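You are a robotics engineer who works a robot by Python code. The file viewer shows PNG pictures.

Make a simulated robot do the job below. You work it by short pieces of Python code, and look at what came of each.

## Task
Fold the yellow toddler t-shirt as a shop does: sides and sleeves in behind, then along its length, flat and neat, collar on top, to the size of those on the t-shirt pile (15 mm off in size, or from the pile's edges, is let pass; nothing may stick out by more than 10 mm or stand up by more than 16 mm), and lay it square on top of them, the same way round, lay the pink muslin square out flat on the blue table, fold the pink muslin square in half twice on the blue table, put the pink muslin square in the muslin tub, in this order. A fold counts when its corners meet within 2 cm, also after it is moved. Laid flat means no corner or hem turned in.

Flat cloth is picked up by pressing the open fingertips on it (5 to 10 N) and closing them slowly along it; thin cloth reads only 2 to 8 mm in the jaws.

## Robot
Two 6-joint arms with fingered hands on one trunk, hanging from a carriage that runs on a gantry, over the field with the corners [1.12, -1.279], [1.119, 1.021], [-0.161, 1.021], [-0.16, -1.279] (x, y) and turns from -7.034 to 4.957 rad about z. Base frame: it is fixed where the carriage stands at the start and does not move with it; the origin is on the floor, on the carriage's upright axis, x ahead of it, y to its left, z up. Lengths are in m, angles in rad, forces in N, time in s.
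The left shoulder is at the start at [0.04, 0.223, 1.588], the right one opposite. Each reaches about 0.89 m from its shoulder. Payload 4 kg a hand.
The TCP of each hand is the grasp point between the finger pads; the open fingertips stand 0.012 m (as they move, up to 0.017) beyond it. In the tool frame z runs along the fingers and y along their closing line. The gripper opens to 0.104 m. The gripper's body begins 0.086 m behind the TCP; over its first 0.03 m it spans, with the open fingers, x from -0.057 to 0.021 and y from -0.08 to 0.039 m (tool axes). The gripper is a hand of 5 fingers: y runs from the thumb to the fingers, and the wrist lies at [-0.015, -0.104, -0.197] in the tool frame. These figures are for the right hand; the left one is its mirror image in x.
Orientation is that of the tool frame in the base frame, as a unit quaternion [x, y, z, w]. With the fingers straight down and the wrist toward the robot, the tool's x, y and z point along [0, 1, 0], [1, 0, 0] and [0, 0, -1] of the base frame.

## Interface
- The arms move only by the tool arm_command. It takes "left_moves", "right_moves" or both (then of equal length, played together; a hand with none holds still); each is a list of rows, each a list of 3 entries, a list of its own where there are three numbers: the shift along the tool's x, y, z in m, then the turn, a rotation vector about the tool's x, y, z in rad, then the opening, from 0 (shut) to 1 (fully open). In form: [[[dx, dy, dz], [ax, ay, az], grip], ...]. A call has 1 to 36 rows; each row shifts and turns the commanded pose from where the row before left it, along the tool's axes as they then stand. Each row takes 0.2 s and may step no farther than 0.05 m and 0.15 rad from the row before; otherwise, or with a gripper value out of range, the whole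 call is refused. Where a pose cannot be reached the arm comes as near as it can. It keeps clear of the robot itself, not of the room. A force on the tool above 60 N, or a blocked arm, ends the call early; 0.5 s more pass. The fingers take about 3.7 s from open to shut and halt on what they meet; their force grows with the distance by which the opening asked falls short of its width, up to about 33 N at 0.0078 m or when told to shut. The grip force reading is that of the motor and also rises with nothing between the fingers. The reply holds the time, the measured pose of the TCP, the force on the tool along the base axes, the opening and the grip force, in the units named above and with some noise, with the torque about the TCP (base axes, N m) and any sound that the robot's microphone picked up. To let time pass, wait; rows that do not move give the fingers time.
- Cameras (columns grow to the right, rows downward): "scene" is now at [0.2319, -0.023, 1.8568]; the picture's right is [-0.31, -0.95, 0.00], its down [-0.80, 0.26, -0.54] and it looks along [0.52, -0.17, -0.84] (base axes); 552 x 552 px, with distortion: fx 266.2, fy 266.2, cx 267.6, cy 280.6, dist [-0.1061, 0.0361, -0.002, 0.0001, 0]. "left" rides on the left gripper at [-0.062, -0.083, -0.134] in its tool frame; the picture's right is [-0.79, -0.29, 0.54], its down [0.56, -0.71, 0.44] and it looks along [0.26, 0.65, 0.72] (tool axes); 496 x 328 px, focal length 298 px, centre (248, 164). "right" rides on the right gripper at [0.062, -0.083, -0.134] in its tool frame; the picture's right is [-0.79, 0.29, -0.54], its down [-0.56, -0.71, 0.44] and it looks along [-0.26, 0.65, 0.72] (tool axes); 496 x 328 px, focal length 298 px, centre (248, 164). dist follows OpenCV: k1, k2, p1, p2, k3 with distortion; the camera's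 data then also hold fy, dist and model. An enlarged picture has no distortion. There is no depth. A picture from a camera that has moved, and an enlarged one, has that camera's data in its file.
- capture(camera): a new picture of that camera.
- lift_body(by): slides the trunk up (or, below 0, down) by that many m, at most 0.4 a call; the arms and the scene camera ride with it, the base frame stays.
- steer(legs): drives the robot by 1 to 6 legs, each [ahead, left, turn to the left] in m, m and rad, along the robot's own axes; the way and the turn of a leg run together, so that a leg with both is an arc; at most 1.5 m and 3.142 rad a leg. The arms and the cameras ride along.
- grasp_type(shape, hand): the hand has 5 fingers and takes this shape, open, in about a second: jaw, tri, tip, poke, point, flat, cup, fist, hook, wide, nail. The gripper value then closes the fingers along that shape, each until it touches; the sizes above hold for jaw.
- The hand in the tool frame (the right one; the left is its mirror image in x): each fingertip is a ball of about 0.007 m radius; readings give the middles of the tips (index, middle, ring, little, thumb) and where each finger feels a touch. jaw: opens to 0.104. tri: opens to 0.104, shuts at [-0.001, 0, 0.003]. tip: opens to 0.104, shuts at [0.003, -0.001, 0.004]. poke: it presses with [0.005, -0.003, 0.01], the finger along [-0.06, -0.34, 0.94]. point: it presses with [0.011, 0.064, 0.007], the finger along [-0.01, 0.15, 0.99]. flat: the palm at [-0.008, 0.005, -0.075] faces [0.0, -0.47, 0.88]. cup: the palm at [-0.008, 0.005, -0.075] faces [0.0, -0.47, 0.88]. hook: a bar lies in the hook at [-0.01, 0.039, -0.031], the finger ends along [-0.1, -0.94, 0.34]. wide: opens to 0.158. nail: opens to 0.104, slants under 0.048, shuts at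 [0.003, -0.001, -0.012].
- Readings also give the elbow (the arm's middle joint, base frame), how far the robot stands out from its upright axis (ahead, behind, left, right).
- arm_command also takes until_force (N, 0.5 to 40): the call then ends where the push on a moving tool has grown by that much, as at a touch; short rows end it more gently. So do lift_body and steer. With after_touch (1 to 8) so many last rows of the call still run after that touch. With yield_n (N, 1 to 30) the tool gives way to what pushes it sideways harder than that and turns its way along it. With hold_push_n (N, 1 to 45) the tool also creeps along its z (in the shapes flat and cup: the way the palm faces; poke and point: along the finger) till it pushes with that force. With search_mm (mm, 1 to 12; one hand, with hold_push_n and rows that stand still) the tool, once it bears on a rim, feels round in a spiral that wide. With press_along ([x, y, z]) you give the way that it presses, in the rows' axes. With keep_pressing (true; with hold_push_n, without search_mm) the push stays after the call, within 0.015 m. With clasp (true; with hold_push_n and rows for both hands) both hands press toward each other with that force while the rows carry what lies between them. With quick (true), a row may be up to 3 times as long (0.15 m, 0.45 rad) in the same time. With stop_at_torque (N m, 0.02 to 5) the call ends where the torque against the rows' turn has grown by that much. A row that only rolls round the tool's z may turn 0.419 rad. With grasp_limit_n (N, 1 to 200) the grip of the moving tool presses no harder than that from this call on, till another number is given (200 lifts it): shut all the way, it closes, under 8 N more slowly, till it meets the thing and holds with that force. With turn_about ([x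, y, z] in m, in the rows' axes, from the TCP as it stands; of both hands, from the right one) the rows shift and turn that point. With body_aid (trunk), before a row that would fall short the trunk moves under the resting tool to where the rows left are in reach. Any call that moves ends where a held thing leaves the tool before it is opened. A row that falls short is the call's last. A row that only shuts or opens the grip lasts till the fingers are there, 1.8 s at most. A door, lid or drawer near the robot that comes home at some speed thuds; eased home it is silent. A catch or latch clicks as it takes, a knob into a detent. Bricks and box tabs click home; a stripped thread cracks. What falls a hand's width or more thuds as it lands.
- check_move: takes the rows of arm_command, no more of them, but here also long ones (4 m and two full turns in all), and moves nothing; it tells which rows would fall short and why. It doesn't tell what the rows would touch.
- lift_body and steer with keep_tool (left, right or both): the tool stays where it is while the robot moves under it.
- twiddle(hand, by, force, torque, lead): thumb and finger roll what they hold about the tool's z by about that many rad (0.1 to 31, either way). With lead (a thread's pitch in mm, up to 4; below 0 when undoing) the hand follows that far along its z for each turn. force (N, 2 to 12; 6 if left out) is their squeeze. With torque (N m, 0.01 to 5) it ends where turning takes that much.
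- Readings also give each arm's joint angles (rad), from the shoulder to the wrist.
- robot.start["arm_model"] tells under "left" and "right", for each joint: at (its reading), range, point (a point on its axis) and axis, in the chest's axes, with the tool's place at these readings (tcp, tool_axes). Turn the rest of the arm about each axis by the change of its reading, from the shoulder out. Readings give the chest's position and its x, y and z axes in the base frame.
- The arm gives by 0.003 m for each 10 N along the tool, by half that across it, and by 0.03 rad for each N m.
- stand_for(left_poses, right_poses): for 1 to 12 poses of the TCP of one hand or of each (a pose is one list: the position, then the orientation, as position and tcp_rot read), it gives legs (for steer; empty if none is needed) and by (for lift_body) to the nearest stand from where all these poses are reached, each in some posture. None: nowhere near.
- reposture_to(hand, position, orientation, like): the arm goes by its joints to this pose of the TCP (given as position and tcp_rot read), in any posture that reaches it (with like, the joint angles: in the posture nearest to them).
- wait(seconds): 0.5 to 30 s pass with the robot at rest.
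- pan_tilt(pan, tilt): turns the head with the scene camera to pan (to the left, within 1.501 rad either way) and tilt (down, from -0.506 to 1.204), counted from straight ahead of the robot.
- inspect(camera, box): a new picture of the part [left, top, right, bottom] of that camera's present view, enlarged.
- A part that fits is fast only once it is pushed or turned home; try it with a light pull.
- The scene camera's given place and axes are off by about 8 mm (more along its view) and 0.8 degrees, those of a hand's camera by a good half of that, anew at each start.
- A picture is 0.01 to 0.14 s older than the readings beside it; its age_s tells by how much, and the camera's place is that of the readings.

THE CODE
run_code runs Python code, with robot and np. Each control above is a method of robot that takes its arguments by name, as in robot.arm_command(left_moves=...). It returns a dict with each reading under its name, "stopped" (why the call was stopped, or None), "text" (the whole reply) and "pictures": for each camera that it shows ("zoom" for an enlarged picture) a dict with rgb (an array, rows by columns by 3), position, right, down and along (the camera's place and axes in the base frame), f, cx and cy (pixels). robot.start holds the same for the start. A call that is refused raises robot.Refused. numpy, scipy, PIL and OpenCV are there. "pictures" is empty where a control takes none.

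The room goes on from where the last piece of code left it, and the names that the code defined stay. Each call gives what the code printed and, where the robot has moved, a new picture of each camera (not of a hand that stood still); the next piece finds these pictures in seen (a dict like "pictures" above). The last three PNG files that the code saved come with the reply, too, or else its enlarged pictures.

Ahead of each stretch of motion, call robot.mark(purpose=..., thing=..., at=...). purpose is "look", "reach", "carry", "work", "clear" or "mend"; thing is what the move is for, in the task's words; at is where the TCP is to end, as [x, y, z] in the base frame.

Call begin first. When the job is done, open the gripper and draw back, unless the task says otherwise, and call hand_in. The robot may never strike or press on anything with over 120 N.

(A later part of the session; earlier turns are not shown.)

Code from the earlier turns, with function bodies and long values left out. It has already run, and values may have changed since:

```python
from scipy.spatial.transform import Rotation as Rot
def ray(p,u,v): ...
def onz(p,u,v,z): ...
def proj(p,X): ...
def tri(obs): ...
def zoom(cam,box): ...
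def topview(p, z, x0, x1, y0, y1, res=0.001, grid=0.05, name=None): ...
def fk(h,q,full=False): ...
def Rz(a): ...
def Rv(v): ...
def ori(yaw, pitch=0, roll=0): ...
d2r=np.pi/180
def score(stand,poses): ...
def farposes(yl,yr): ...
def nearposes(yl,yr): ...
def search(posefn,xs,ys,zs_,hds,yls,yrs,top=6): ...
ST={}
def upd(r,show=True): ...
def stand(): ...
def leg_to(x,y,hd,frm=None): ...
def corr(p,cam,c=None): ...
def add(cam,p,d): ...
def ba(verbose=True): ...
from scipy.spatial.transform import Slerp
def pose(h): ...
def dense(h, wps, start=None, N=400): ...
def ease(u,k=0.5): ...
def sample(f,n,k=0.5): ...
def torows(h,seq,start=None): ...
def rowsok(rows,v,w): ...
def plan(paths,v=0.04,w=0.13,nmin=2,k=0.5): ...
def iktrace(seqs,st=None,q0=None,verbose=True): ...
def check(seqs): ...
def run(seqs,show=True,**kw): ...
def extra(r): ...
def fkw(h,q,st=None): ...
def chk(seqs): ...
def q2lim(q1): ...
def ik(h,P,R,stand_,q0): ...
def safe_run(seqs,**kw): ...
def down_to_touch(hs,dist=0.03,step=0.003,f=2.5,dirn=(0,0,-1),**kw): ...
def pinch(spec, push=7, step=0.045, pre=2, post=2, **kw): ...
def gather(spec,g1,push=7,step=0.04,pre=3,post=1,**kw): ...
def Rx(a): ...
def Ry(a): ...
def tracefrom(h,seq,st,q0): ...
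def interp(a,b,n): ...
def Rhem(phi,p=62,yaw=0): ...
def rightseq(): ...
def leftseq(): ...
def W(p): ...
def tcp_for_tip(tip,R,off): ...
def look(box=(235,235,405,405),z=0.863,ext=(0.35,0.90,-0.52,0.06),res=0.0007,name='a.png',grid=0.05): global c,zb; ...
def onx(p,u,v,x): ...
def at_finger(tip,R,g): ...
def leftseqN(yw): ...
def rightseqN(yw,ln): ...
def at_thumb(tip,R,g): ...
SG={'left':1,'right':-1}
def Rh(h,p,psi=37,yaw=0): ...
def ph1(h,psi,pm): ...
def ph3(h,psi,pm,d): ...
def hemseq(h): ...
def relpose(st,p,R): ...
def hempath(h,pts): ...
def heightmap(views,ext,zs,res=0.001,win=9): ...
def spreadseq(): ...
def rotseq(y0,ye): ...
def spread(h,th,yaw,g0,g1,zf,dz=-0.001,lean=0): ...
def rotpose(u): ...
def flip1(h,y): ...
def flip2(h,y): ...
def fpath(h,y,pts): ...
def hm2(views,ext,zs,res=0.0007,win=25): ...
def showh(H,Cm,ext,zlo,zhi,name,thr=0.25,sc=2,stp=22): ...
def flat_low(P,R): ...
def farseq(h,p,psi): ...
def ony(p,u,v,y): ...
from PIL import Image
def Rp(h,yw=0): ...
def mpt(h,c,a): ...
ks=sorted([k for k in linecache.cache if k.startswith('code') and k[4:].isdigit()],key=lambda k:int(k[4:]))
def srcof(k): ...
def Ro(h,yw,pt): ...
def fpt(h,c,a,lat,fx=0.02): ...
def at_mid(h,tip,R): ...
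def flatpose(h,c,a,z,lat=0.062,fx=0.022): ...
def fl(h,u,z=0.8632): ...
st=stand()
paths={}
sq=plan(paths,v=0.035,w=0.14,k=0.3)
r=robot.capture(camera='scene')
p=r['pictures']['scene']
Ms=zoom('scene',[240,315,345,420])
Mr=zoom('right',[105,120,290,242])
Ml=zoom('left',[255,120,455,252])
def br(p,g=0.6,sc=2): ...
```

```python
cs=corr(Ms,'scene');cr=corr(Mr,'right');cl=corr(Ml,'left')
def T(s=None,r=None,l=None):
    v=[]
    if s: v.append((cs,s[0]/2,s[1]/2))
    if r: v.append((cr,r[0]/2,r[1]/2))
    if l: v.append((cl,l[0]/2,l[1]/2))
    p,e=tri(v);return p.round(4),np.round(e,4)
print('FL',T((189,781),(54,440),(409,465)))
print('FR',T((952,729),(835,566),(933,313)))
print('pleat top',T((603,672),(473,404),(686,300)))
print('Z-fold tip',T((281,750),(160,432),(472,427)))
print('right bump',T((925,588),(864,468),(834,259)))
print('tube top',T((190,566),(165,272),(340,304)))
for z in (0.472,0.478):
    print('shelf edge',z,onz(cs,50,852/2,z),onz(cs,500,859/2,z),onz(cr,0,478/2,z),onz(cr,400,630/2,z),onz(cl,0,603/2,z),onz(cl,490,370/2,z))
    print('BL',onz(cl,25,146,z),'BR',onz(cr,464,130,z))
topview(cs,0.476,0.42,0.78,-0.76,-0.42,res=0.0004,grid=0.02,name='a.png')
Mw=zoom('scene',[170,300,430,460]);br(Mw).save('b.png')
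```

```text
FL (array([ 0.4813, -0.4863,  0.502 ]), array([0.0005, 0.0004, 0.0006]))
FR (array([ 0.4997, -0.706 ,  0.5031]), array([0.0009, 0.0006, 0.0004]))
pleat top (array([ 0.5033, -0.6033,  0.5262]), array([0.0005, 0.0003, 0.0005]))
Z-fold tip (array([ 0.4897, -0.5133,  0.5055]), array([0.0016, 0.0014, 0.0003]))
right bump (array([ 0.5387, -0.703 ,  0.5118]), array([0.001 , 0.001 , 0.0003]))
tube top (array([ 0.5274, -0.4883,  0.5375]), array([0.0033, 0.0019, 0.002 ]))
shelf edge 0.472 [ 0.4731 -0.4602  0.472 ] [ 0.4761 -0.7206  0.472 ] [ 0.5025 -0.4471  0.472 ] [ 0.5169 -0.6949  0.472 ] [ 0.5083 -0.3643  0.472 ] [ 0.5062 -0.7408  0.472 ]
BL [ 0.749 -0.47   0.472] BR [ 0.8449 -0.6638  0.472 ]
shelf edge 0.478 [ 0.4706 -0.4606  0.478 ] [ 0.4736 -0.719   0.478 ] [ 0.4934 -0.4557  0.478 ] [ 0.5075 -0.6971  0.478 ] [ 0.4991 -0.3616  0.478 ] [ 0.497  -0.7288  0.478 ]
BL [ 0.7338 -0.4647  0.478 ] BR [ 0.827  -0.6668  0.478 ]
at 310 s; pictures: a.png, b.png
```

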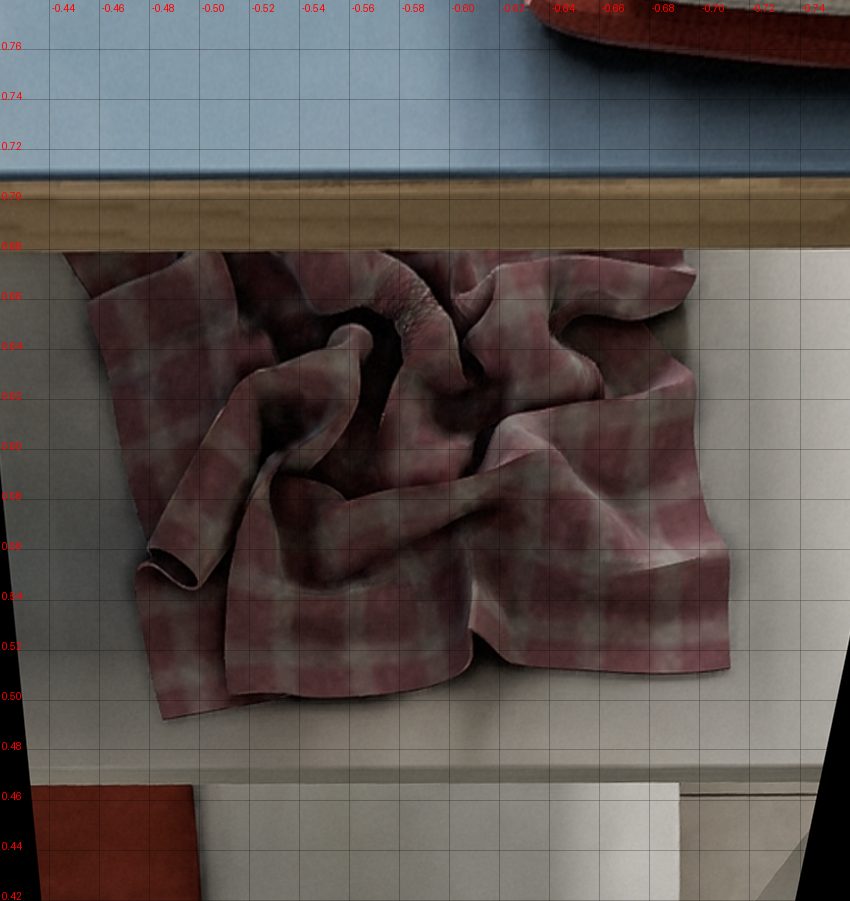

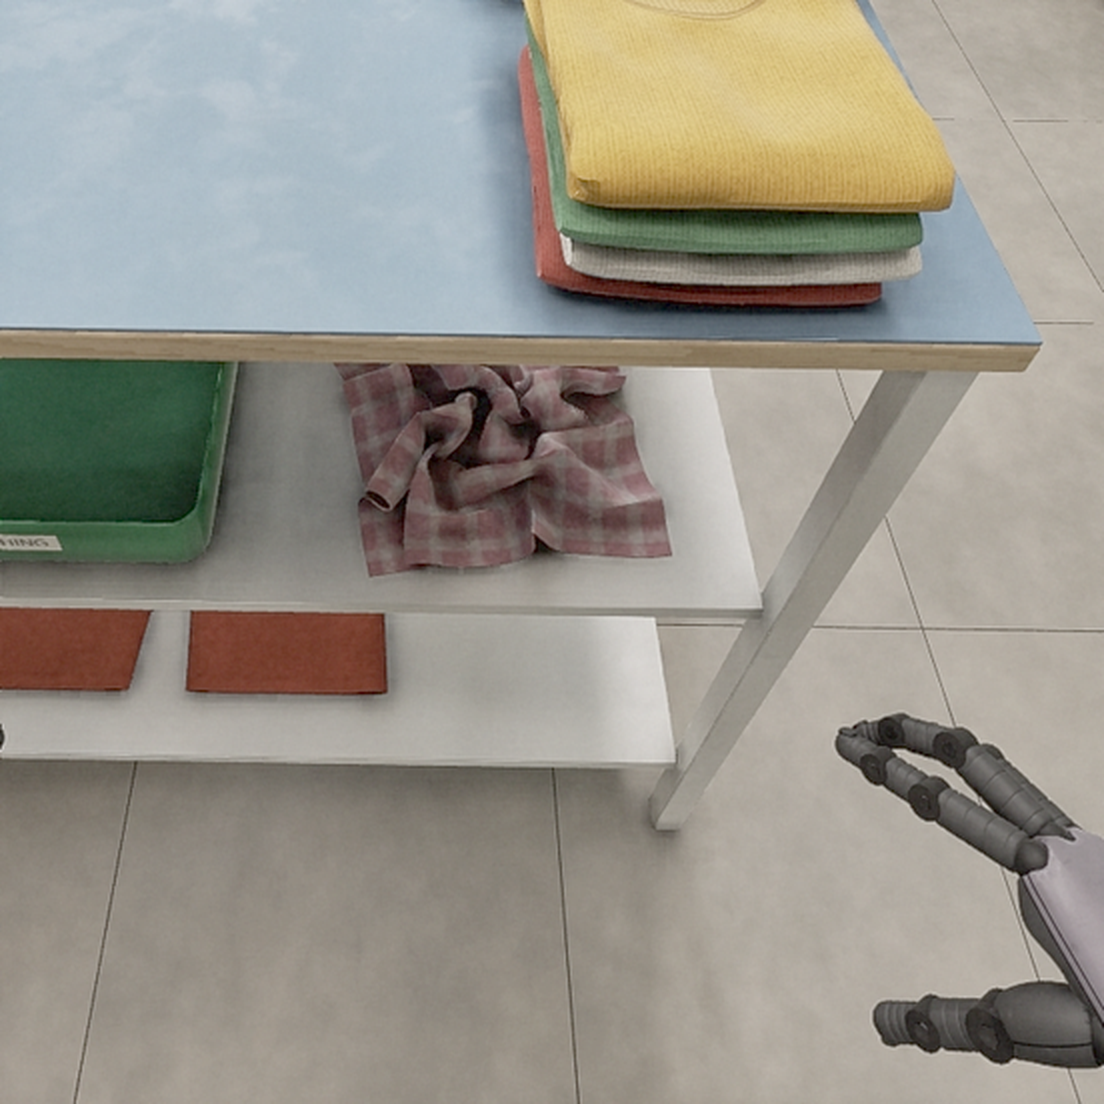

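```python
z=0.501
print('shelf edge',onz(cs,50,852/2,z),onz(cs,500,859/2,z),onz(cr,0,478/2,z),onz(cr,400,630/2,z),onz(cl,0,603/2,z),onz(cl,490,370/2,z))
print('shelf lower edge',onx(cs,50,871/2,0.462),onx(cr,0,521/2,0.462),onx(cl,0,648/2,0.462))
print('BL',onz(cl,25,146,z),'BR',onz(cr,464,130,z))
cw=corr(Mw,'scene')
print('shelf corner',onz(cw,381,305,z),'table corner',onz(cw,520.5,172,0.86),'edge',onz(cw,50,165,0.86))
print('leg foot',onz(cw,328,414,0),onz(cw,339,414,0),onz(cw,325,400,0))
print('leg top',[onx(cw,u/2,v/2,x) for u,v,x in[(912,372,0.455),(976,373,0.455),(884,371,0.485)]])
print('tub',onz(cw,103,280,z),onz(cw,100,260,0.56),onz(cw,113,181,0.56))
topview(cs,0.503,0.44,0.70,-0.74,-0.44,res=0.0003,grid=0.02,name='a.png')
a=np.array(Image.open('a.png')).astype(float);Image.fromarray((255*(a/255)**0.6).astype(np.uint8)).save('a.png')
```

```text
shelf edge [ 0.461  -0.4622  0.501 ] [ 0.4639 -0.7129  0.501 ] [ 0.4585 -0.4886  0.501 ] [ 0.4711 -0.7057  0.501 ] [ 0.4637 -0.3514  0.501 ] [ 0.4619 -0.6829  0.501 ]
shelf lower edge [ 0.462  -0.4615  0.4858] [ 0.462  -0.484   0.4855] [ 0.462  -0.3499  0.4888]
BL [ 0.6756 -0.4445  0.501 ] BR [ 0.7584 -0.6784  0.501 ]
shelf corner [ 0.4629 -0.762   0.501 ] table corner [ 0.4319 -0.7944  0.86  ] edge [ 0.4301 -0.374   0.86  ]
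leg foot [ 0.4523 -0.7705  0.    ] [ 0.4527 -0.7929  0.    ] [ 0.4771 -0.7681  0.    ]
leg top [array([ 0.455 , -0.7636,  0.803 ]), array([ 0.455 , -0.7954,  0.8031]), array([ 0.485 , -0.7726,  0.7598])]
tub [ 0.4908 -0.3679  0.501 ] [ 0.4915 -0.3709  0.56  ] [ 0.6196 -0.3704  0.56  ]
at 310 s; pictures: a.png
```

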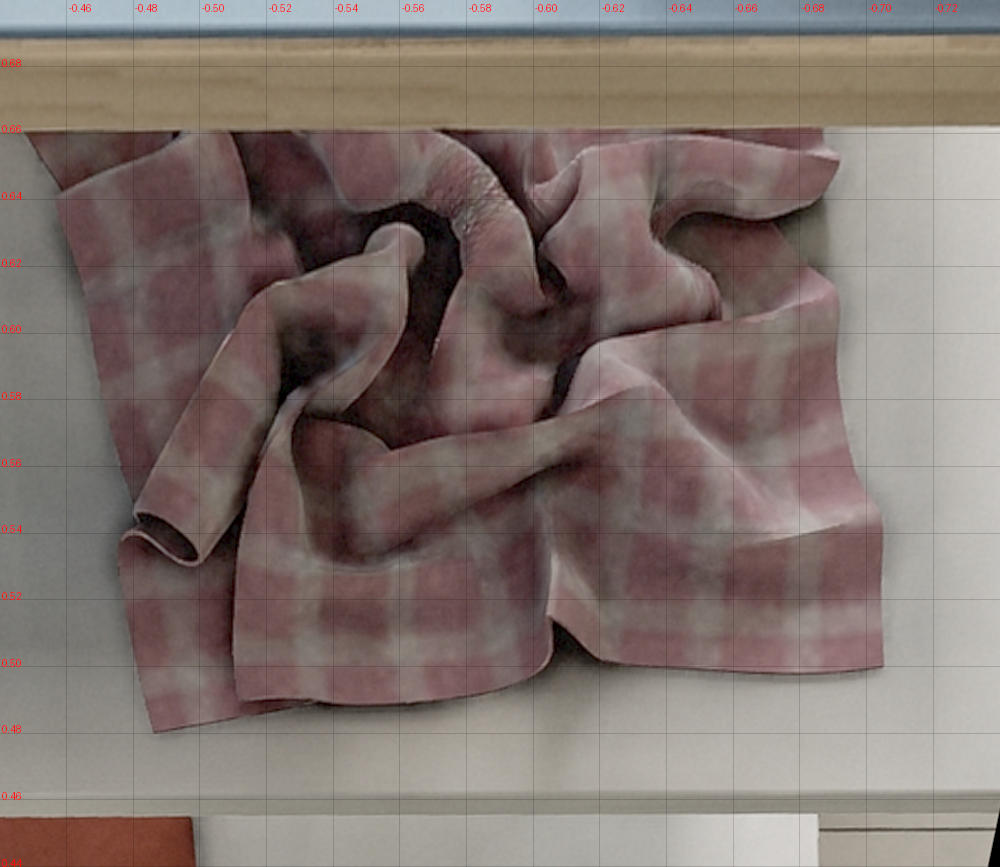

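```python
IDX=lambda h:np.array([-SG[h]*0.011,0.058,0.003]); MID=lambda h:np.array([SG[h]*0.010,0.059,0.004])
def at_pt(tip,R,v): return np.array(tip)-R@v
# rough hull points of the open hand (right; left mirrored)
HP=np.array([[-0.061,0.055,-0.015],[-0.061,0.065,-0.04],[-0.061,0.045,-0.07],[-0.061,0.015,-0.075],[-0.06,-0.02,-0.1],[-0.057,-0.05,-0.125],[-0.057,0.0,-0.125],[-0.04,0.06,0.005],[-0.055,-0.10,-0.19],[-0.055,-0.14,-0.21]])
def hull(h,P,R): return P+(R@(HP*[-SG[h],1,1]).T).T
def boxd(p,lo,hi): return np.linalg.norm(np.maximum(0,np.maximum(np.array(lo)-p,p-np.array(hi))),axis=-1)
LEG=([0.452,-0.795,0],[0.484,-0.762,0.84]);TUB=([0.484,-0.37,0.5],[0.8,-0.05,0.575]);SHELF=([0.461,-0.762,0.485],[0.9,0.02,0.501])
def clr(h,seq): 
    return [round(float(min(boxd(hull(h,p,R),*B).min() for p,R,*_ in seq)),3) for B in (LEG,TUB,SHELF)]
for h,a,b,v,yws,roll in [('left',(0.519,-0.494),(0.466,-0.460),IDX('left'),(-30,-38,-45),0),('right',(0.535,-0.678),(0.466,-0.672),MID('right'),(5,10,15),0)]:
  for yw in yws:
    for pt in (25,35):
        R=ori(yw*d2r,pt*d2r)
        s=[(at_pt([*a,0.54],R,v),R,1),(at_pt([*a,0.509],R,v),R,1),(at_pt([*b,0.509],R,v),R,1)]
        Q,M=tracefrom(h,s,stand(),ST[h+'_joint angles']);print(h,yw,pt,M.round(2),clr(h,s),Q[-1].round(2),(s[1][0]+R@[0,-0.06,0.002]).round(3))
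for h,y,psis in [('left',-0.465,(30,37,45)),('right',-0.68,(15,22,30))]:
  for psi in psis:
    R=Rh(h,72,psi);s=[(at_thumb([0.44,y,0.42],R,0.9),R,1),(at_thumb([0.452,y,0.46],R,0.6),R,1),(at_thumb([0.447,y,0.497],R,0),R,0)]
    Q,M=tracefrom(h,s,stand(),ST[h+'_joint angles']);print(h,psi,M.round(2),clr(h,s),Q.round(2).tolist())
```

```text
Traceback (most recent call last):
  File "code133", line 15, in <module>
    Q,M=tracefrom(h,s,stand(),ST[h+'_joint angles']);print(h,yw,pt,M.round(2),clr(h,s),Q[-1].round(2),(s[1][0]+R@[0,-0.06,0.002]).round(3))
        ~~~~~~~~~^^^^^^^^^^^^^^^^^^^^^^^^^^^^^^^^^^^
  File "code26", line 6, in tracefrom
    q,e,m=ik(h,p,R,st,q);E.append(e);M.append(min(m,abs(q[5])-0.1,q[3]-0.3) if e<1e-3 else -10*e);Q.append(q)
          ~~^^^^^^^^^^^^
  File "code17", line 4, in ik
    q,e,m=_ik0(h,P,R,stand_,q0)
          ~~~~^^^^^^^^^^^^^^^^^
  File "code5", line 21, in ik
    rg=np.array(AM[h]['range'])[IDX]
       ~~~~~~~~~~~~~~~~~~~~~~~~^^^^^
IndexError: only integers, slices (`:`), ellipsis (`...`), numpy.newaxis (`None`) and integer or boolean arrays are valid indices
at 310 s; pictures: none, as the robot has not moved
```

```python
import re
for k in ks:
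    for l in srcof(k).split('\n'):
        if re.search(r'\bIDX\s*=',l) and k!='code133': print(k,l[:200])
IDX=[0,1,3,4,5,6]
F_I=lambda h:np.array([-SG[h]*0.011,0.058,0.003]); F_M=lambda h:np.array([SG[h]*0.010,0.059,0.004])
for h,a,b,v,yws,roll in [('left',(0.519,-0.494),(0.466,-0.460),F_I('left'),(-30,-38,-45),0),('right',(0.535,-0.678),(0.466,-0.672),F_M('right'),(5,10,15),0)]:
  for yw in yws:
    for pt in (25,35):
        R=ori(yw*d2r,pt*d2r)
        s=[(at_pt([*a,0.54],R,v),R,1),(at_pt([*a,0.509],R,v),R,1),(at_pt([*b,0.509],R,v),R,1)]
        Q,M=tracefrom(h,s,stand(),ST[h+'_joint angles']);print(h,yw,pt,M.round(2),clr(h,s),Q[-1].round(2),(s[1][0]+R@[0,-0.06,0.002]).round(3))
for h,y,psis in [('left',-0.465,(30,37,45)),('right',-0.68,(15,22,30))]:
  for psi in psis:
    R=Rh(h,72,psi);s=[(at_thumb([0.44,y,0.42],R,0.9),R,1),(at_thumb([0.452,y,0.46],R,0.6),R,1),(at_thumb([0.447,y,0.497],R,0),R,0)]
    Q,M=tracefrom(h,s,stand(),ST[h+'_joint angles']);print(h,psi,M.round(2),clr(h,s),Q.round(2).tolist())
```

```text
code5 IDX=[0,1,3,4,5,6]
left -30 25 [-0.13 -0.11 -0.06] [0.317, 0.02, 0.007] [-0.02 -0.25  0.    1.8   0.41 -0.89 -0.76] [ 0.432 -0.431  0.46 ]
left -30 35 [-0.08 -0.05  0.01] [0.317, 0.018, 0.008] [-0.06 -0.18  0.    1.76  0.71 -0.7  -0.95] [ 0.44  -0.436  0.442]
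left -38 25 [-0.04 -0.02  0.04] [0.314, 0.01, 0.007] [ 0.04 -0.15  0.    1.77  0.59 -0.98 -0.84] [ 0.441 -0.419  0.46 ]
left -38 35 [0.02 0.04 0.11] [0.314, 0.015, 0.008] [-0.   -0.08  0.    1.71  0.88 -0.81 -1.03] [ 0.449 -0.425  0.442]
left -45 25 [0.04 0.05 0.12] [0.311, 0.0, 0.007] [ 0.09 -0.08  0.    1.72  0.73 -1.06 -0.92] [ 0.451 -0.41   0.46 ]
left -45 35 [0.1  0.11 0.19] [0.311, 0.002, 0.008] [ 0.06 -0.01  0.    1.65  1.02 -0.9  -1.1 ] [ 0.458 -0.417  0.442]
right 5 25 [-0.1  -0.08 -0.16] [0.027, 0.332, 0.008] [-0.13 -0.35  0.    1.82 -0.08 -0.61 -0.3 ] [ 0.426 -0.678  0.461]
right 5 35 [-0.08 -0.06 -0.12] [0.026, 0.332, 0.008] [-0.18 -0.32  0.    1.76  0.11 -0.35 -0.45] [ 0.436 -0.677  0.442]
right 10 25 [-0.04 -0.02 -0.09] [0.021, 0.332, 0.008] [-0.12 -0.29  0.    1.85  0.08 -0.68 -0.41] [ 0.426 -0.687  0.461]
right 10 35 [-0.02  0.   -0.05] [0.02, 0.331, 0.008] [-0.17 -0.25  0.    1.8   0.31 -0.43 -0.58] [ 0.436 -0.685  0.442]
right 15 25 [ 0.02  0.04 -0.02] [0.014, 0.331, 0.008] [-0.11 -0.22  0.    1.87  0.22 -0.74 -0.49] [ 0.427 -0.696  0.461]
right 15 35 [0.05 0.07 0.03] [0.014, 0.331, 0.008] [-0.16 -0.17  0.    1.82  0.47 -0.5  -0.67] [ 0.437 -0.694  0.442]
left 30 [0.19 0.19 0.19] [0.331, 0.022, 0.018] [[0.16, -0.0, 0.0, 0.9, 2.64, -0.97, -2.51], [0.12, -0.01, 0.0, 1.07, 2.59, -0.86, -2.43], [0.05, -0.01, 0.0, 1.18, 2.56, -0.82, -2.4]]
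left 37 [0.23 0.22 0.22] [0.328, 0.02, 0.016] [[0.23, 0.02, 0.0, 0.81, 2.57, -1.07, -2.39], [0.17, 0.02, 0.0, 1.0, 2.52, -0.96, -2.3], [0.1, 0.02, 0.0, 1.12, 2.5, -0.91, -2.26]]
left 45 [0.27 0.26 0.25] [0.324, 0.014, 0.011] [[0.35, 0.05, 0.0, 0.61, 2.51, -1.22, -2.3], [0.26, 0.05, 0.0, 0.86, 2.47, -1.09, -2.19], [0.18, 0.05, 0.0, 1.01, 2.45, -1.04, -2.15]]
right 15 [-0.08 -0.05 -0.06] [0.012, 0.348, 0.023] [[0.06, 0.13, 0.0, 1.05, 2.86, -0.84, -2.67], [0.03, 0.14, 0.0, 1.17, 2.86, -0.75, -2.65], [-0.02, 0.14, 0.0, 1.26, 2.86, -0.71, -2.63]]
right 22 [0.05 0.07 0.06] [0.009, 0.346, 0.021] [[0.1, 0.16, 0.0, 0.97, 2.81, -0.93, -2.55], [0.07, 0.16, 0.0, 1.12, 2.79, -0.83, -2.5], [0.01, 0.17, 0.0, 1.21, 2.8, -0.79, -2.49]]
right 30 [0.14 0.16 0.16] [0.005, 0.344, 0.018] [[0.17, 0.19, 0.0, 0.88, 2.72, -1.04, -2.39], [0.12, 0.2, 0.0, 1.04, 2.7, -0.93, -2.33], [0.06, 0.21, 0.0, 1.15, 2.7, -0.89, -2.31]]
at 310 s; pictures: none, as the robot has not moved
```

```python
RD={'left':ori(-40*d2r,35*d2r,4*d2r),'right':ori(17*d2r,37*d2r)};FV={'left':F_I('left'),'right':F_M('right')}
A0={'left':np.array([0.518,-0.494,0]),'right':np.array([0.535,-0.675,0])}
A1={'left':np.array([0.466,-0.462,0]),'right':np.array([0.467,-0.664,0])}
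paths={}
for h in SG:
    R=RD[h];d=R[:,1]*[1,1,0];d/=np.linalg.norm(d)
    paths[h]=[(at_pt(A0[h]-0.075*d+[0,0,0.575],R,FV[h]),R,1.0),(at_pt(A0[h]-0.018*d+[0,0,0.543],R,FV[h]),R,1.0),(at_pt(A0[h]+[0,0,0.522 if h=='left' else 0.524],R,FV[h]),R,1.0)]
sq=plan(paths,v=0.03,w=0.1);iktrace(sq)
full={h:sq[h]+[(at_pt(A0[h]+(A1[h]-A0[h])*u+[0,0,0.509],RD[h],FV[h]),RD[h],1.0) for u in (0,0.33,0.66,1)] for h in SG}
iktrace(full);print(chk(full),[clr(h,full[h]) for h in SG])
```

```text
left n 13 maxerr 0.0000 at 4 margin 0.02 at 12 maxdq 0.15 min|q6| 0.31 min elbow 1.57 end [ 0.14 -0.18  0.    1.57  0.76 -0.78 -1.06]
right n 13 maxerr 0.0000 at 7 margin 0.09 at 11 maxdq 0.13 min|q6| 0.28 min elbow 1.65 end [ 0.03 -0.11  0.    1.65  0.55 -0.5  -0.68]
left n 17 maxerr 0.0000 at 4 margin 0.02 at 12 maxdq 0.15 min|q6| 0.31 min elbow 1.53 end [-0.01 -0.11  0.    1.73  0.85 -0.79 -1.07]
right n 17 maxerr 0.0000 at 16 margin 0.05 at 16 maxdq 0.13 min|q6| 0.28 min elbow 1.60 end [-0.16 -0.15  0.    1.81  0.59 -0.49 -0.77]
['every row is in reach'] [[0.314, 0.01, 0.01], [0.007, 0.322, 0.008]]
at 310 s; pictures: scene
```

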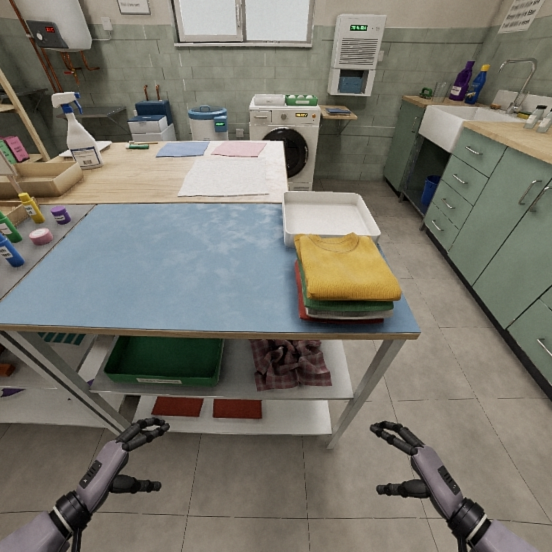

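```python
R=RD['right'];v=FV['right']
paths['right']=[(at_pt([0.43,-0.688,0.585],R,v),R,1.0),(at_pt([0.48,-0.673,0.56],R,v),R,1.0),(at_pt([0.52,-0.672,0.541],R,v),R,1.0),(at_pt([0.535,-0.674,0.526],R,v),R,1.0)]
A0['right']=np.array([0.535,-0.674,0])
sq=plan(paths,v=0.028,w=0.1);iktrace(sq);print([clr(h,sq[h]) for h in SG])
robot.mark(purpose='reach',thing='front corners of the pink muslin square',at=[0.49,-0.68,0.49])
r=safe_run(sq);extra(r)
Ms=zoom('scene',[215,325,385,455]);Mr=zoom('right',[80,60,350,240]);Ml=zoom('left',[150,60,420,240])
br(Ms).save('a.png');br(Mr).save('b.png');br(Ml).save('c.png')
```

```text
left n 14 maxerr 0.0000 at 5 margin 0.02 at 13 maxdq 0.14 min|q6| 0.31 min elbow 1.57 end [ 0.14 -0.18  0.    1.57  0.76 -0.78 -1.06]
right n 14 maxerr 0.0000 at 3 margin 0.04 at 8 maxdq 0.14 min|q6| 0.28 min elbow 1.66 end [ 0.03 -0.11  0.    1.66  0.54 -0.5  -0.68]
[[0.314, 0.015, 0.023], [0.015, 0.33, 0.025]]
t 313.6 stop None robot [-0.0999, -0.517, -0.002] chest z 0.9605
  left [0.4873, -0.4535, 0.4911] F [-0.2, -0.5, 0.9] w 0.103 gf 0.1 q [0.14, -0.18, 0.0, 1.573, 0.761, -0.775, -1.054]
  right [0.4847, -0.6792, 0.4934] F [-0.1, 0.4, 0.1] w 0.1035 gf 0.0 q [0.033, -0.11, 0.0, 1.656, 0.541, -0.501, -0.672]
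   | left_fingertips: [[-0.0104, 0.0544, 0.0041], [0.0102, 0.0587, 0.0035], [0.0308, 0.06, 0.0001], [0.055, 0.0551, -0.0178], [-0.0005, -0.0592, 0.002]]
   | right_fingertips: [[0.0107, 0.0596, 0.0033], [-0.0107, 0.0586, 0.0042], [-0.0309, 0.0592, 0.0002], [-0.0549, 0.055, -0.0176], [-0.0006, -0.0594, 0.0017]]
   | left joints allow a turn about the tool's z of: [2.443, 0.0]
   | right joints allow a turn about the tool's z of: [0.175, -2.618]
at 314 s; pictures: scene, right, left, a.png, b.png, c.png
```

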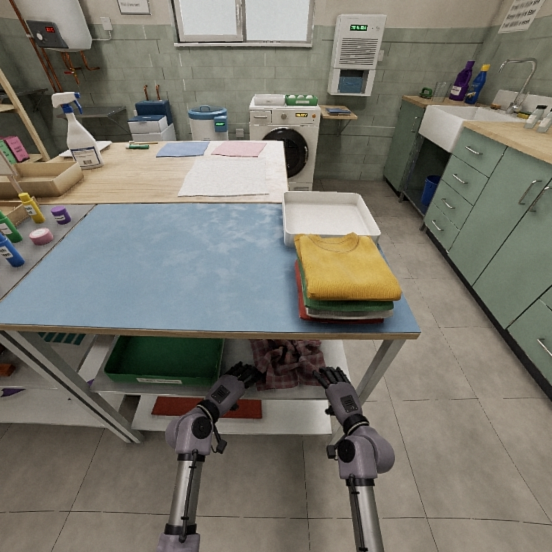

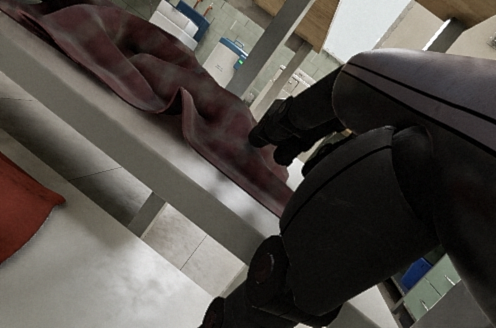

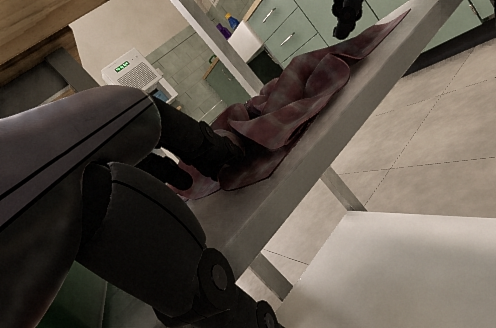

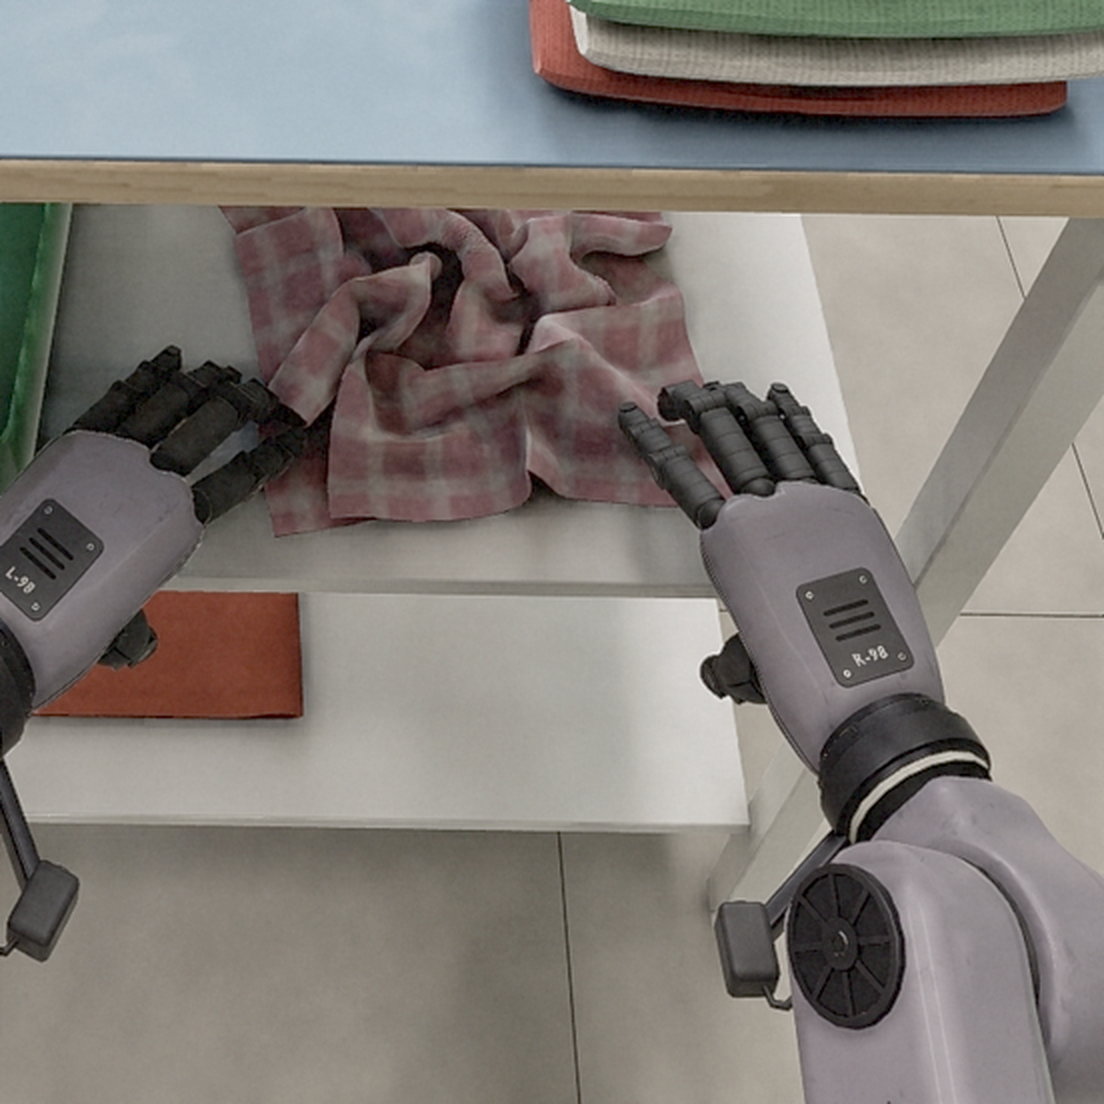

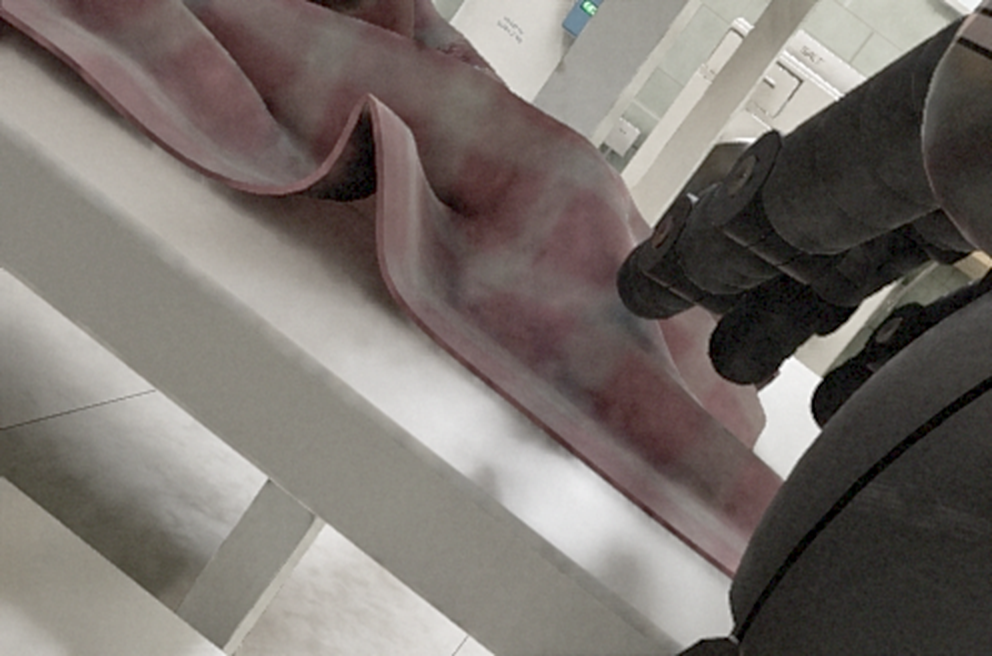

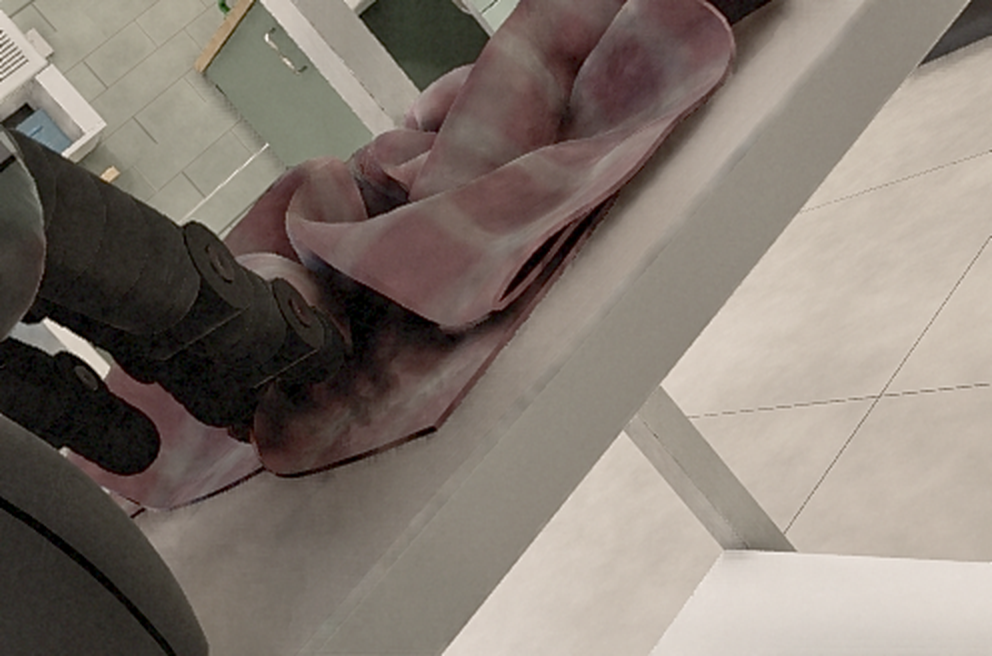

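```python
sq={}
for h in SG:
    P,R=pose(h);dz=0.0205 if h=='left' else 0.0245
    sq[h]=[(P+np.array([-0.002 if h=='left' else 0,0,-dz])*(i+1)/9,R,1.0) for i in range(9)]
r=run(sq,until_force=3);extra(r)
for h in SG:
    P,R=pose(h);print(h,[(P+R@t).round(4) for t in ST[h+'_fingertips']])
```

```text
t 316.0 stop stopped in row 9 (left hand): the force on the tool changed by as much as was asked; the commanded pose now lies on the row's line, as far along as the tool got robot [-0.0999, -0.517, -0.002] chest z 0.9604
  left [0.4869, -0.4539, 0.4762] F [-0.5, -0.7, 2.0] w 0.1019 gf 0.0 q [0.14, -0.168, 0.0, 1.527, 0.813, -0.738, -1.107]
  right [0.4858, -0.6795, 0.4744] F [-0.1, 0.3, 1.1] w 0.1037 gf 0.0 q [0.038, -0.098, 0.0, 1.597, 0.606, -0.456, -0.733]
   | left_fingertips: [[-0.0115, 0.0602, 0.0015], [0.0102, 0.0587, 0.0035], [0.0308, 0.06, 0.0001], [0.055, 0.0551, -0.0178], [-0.0001, -0.0599, 0.002]]
   | right_fingertips: [[0.0107, 0.0596, 0.0033], [-0.0097, 0.0602, 0.0037], [-0.0309, 0.0592, 0.0002], [-0.0549, 0.055, -0.0176], [-0.0006, -0.0594, 0.0017]]
   | left joints allow a turn about the tool's z of: [2.443, 0.0]
   | right joints allow a turn about the tool's z of: [0.175, -2.618]
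   | stopped in row 9 (left hand): the force on the tool changed by as much as was asked; the commanded pose now lies on the row's line, as far along as the tool got
left [array([ 0.5184, -0.4948,  0.5093]), array([ 0.5316, -0.4775,  0.5079]), array([ 0.5433, -0.4608,  0.5126]), array([ 0.5462, -0.4333,  0.5256]), array([ 0.4503, -0.4234,  0.4398])]
right [array([ 0.5302, -0.6551,  0.5077]), array([ 0.5368, -0.6744,  0.5077]), array([ 0.5401, -0.6955,  0.5098]), array([ 0.5336, -0.7226,  0.5214]), array([ 0.4415, -0.6933,  0.4373])]
at 316 s; pictures: scene, right, left
```

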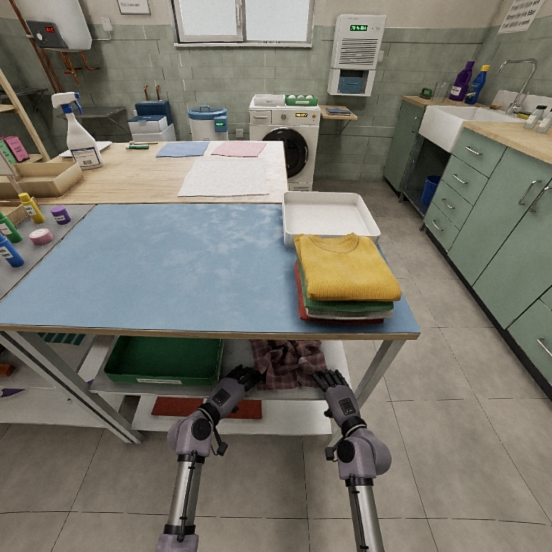

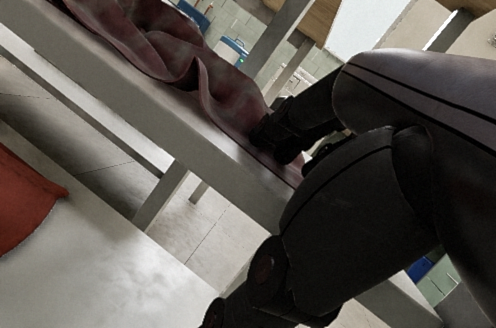

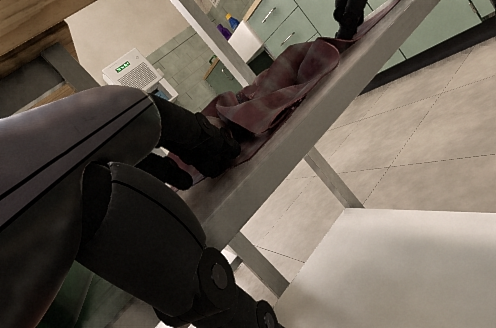

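```python
robot.mark(purpose='work',thing='front corners of the pink muslin square, drawn over the shelf edge',at=[0.42,-0.67,0.474])
PD={h:pose(h)[0] for h in SG};DD={'left':np.array([-0.052,0.032,0]),'right':np.array([-0.069,0.010,0])}
us=[0,0,0.04,0.12,0.24,0.37,0.5,0.62,0.7]
sq={h:[(PD[h]+DD[h]*u+[0,0,-0.001],RD[h],1.0) for u in us] for h in SG}
r=safe_run(sq,hold_push_n=4,press_along=[0,-0.588,0.809]);extra(r)
def views(sb=(215,325,385,455),rb=(80,60,350,240),lb=(150,60,420,240),g=0.6):
    global Ms,Mr,Ml,cs,cr,cl
    Ms=zoom('scene',sb);Mr=zoom('right',rb);Ml=zoom('left',lb)
    cs=corr(Ms,'scene');cr=corr(Mr,'right');cl=corr(Ml,'left')
    br(Ms,g).save('a.png');br(Mr,g).save('b.png');br(Ml,g).save('c.png')
def tips():
    for h in SG:
        P,R=pose(h);print(h,[(P+R@t).round(4).tolist() for t in ST[h+'_fingertips']])
views();tips()
```

```text
t 318.3 stop None robot [-0.0999, -0.517, -0.002] chest z 0.9605
  left [0.4527, -0.4327, 0.4776] F [-1.6, -1.1, 6.0] w 0.101 gf 0.1 q [0.035, -0.126, 0.0, 1.665, 0.841, -0.78, -1.091]
  right [0.439, -0.6726, 0.4734] F [0.7, 0.0, 5.4] w 0.1012 gf 0.2 q [-0.101, -0.126, 0.0, 1.74, 0.628, -0.463, -0.792]
   | left_fingertips: [[-0.0109, 0.0573, 0.0027], [0.0101, 0.0585, 0.0044], [0.0308, 0.06, 0.0001], [0.055, 0.0551, -0.0178], [-0.0001, -0.0599, 0.002]]
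   | right_fingertips: [[0.0107, 0.0596, 0.0033], [-0.01, 0.059, 0.0031], [-0.0309, 0.0592, 0.0002], [-0.0549, 0.055, -0.0176], [-0.0006, -0.0594, 0.0017]]
   | left joints allow a turn about the tool's z of: [2.269, -0.175]
   | right joints allow a turn about the tool's z of: [0.175, -2.618]
left [[0.483, -0.4724, 0.5078], [0.4975, -0.4571, 0.5083], [0.509, -0.4402, 0.5139], [0.5122, -0.4129, 0.5271], [0.4163, -0.4017, 0.4414]]
right [[0.4828, -0.6476, 0.5071], [0.4884, -0.6676, 0.507], [0.493, -0.688, 0.5095], [0.4866, -0.7151, 0.5212], [0.3953, -0.687, 0.4358]]
at 318 s; pictures: scene, right, left, a.png, b.png, c.png
```

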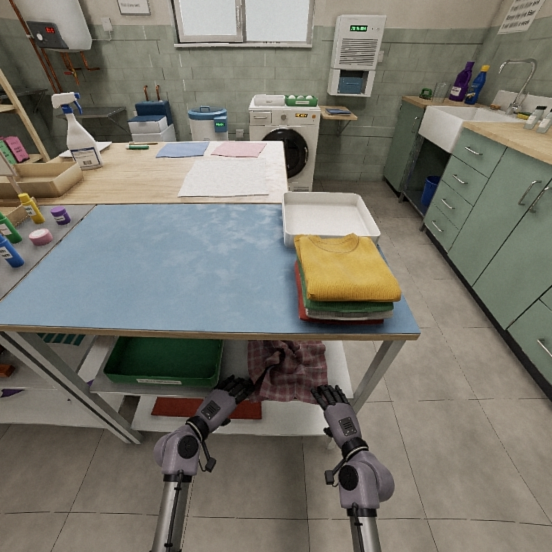

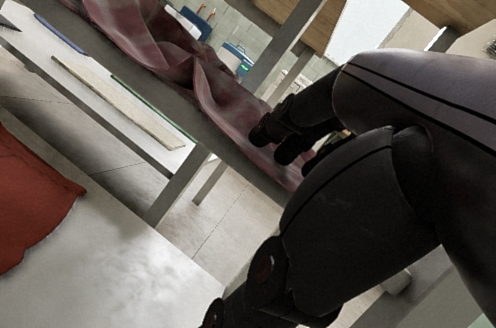

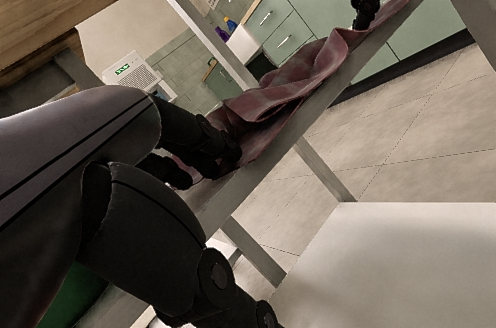

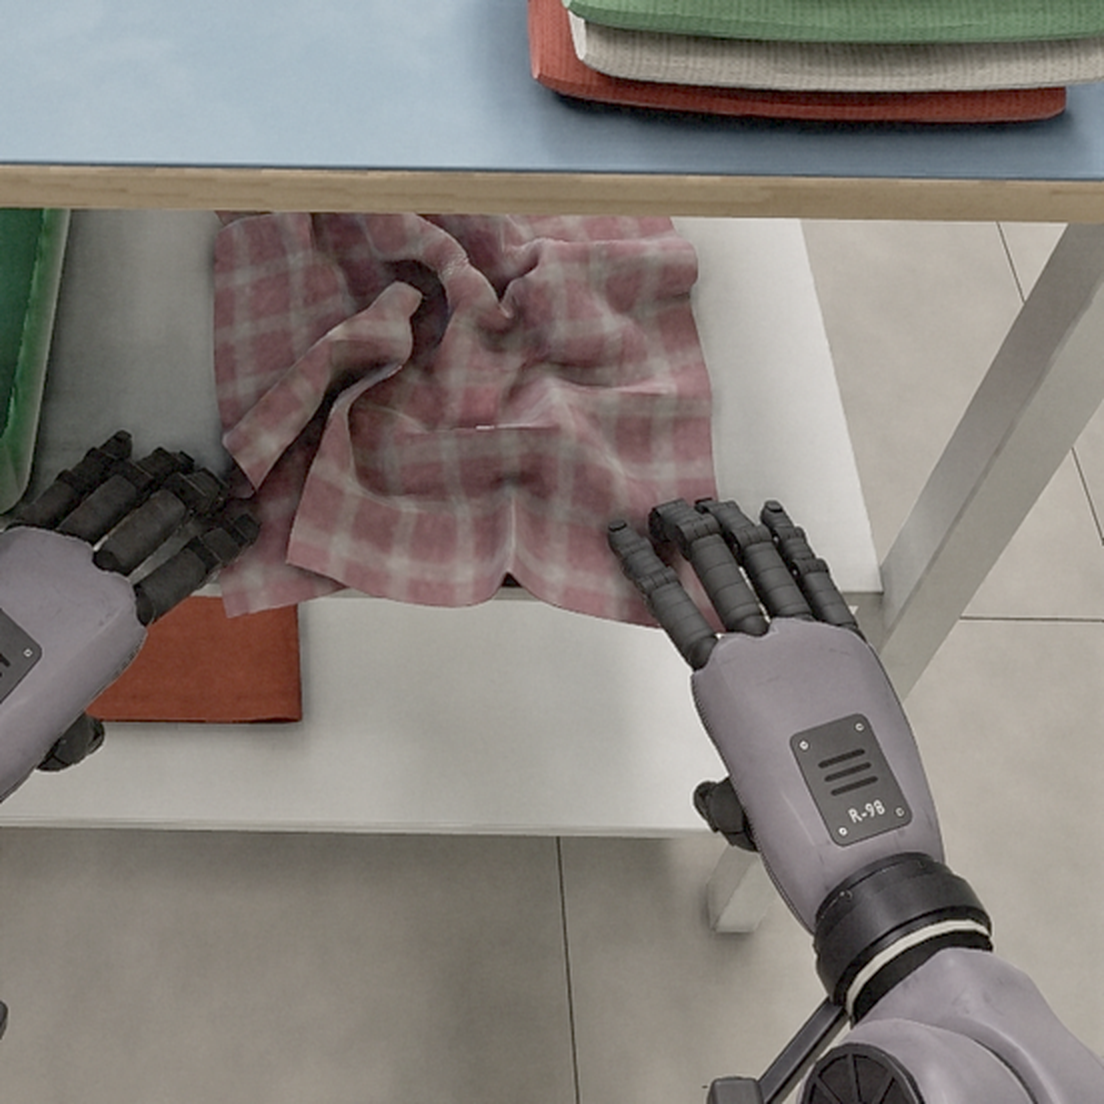

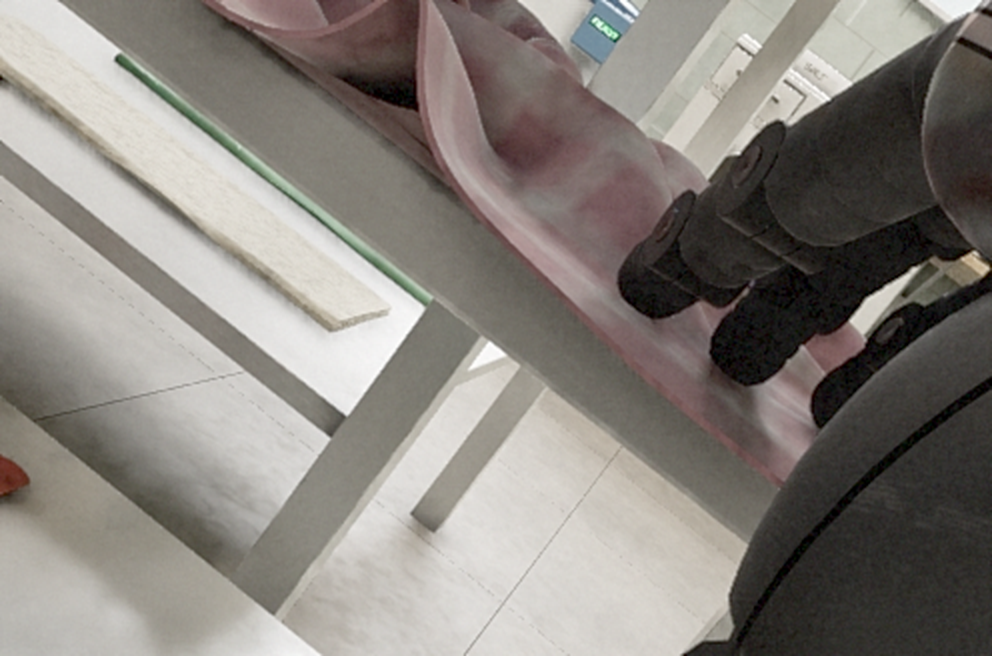

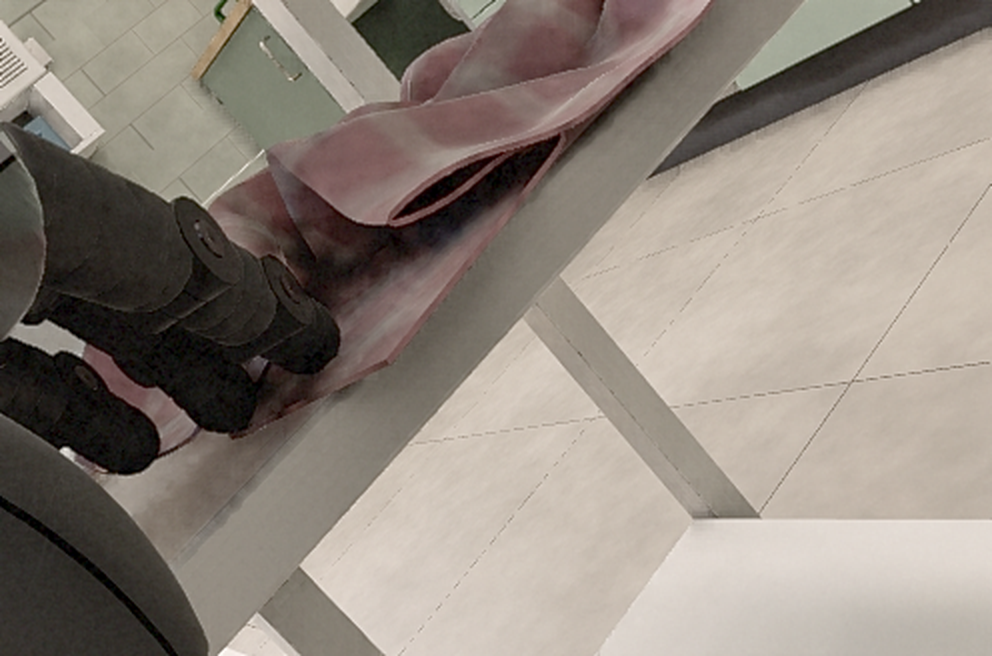

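```python
DD={'left':np.array([-0.027,0.013,0]),'right':np.array([-0.022,0.003,0])}
sq={h:[(pose(h)[0]+DD[h]*u+[0,0,0.0004*u],pose(h)[1],1.0) for u in (0.15,0.45,0.8,1.0)] for h in SG}
r=safe_run(sq)
views(rb=(80,80,350,260),lb=(150,80,420,260));tips()
```

```text
t 319.8 stop None robot [-0.1, -0.517, -0.002] chest z 0.9604
  left [0.4229, -0.4188, 0.4757] F [-0.4, -0.6, 1.1] w 0.1024 gf 0.0 q [-0.047, -0.098, 0.0, 1.756, 0.859, -0.792, -1.082]
  right [0.4151, -0.6688, 0.4744] F [-2.2, 0.1, 6.1] w 0.1014 gf 0.1 q [-0.166, -0.141, 0.0, 1.806, 0.635, -0.471, -0.813]
left [[0.45, -0.4544, 0.4978], [0.4681, -0.4436, 0.5082], [0.4794, -0.4265, 0.5117], [0.4826, -0.3993, 0.525], [0.3863, -0.3877, 0.4398]]
right [[0.4519, -0.6468, 0.5012], [0.4635, -0.664, 0.5067], [0.4691, -0.6843, 0.5105], [0.4626, -0.7114, 0.5222], [0.3714, -0.6831, 0.4367]]
at 321 s; pictures: scene, right, left, a.png, b.png, c.png
```

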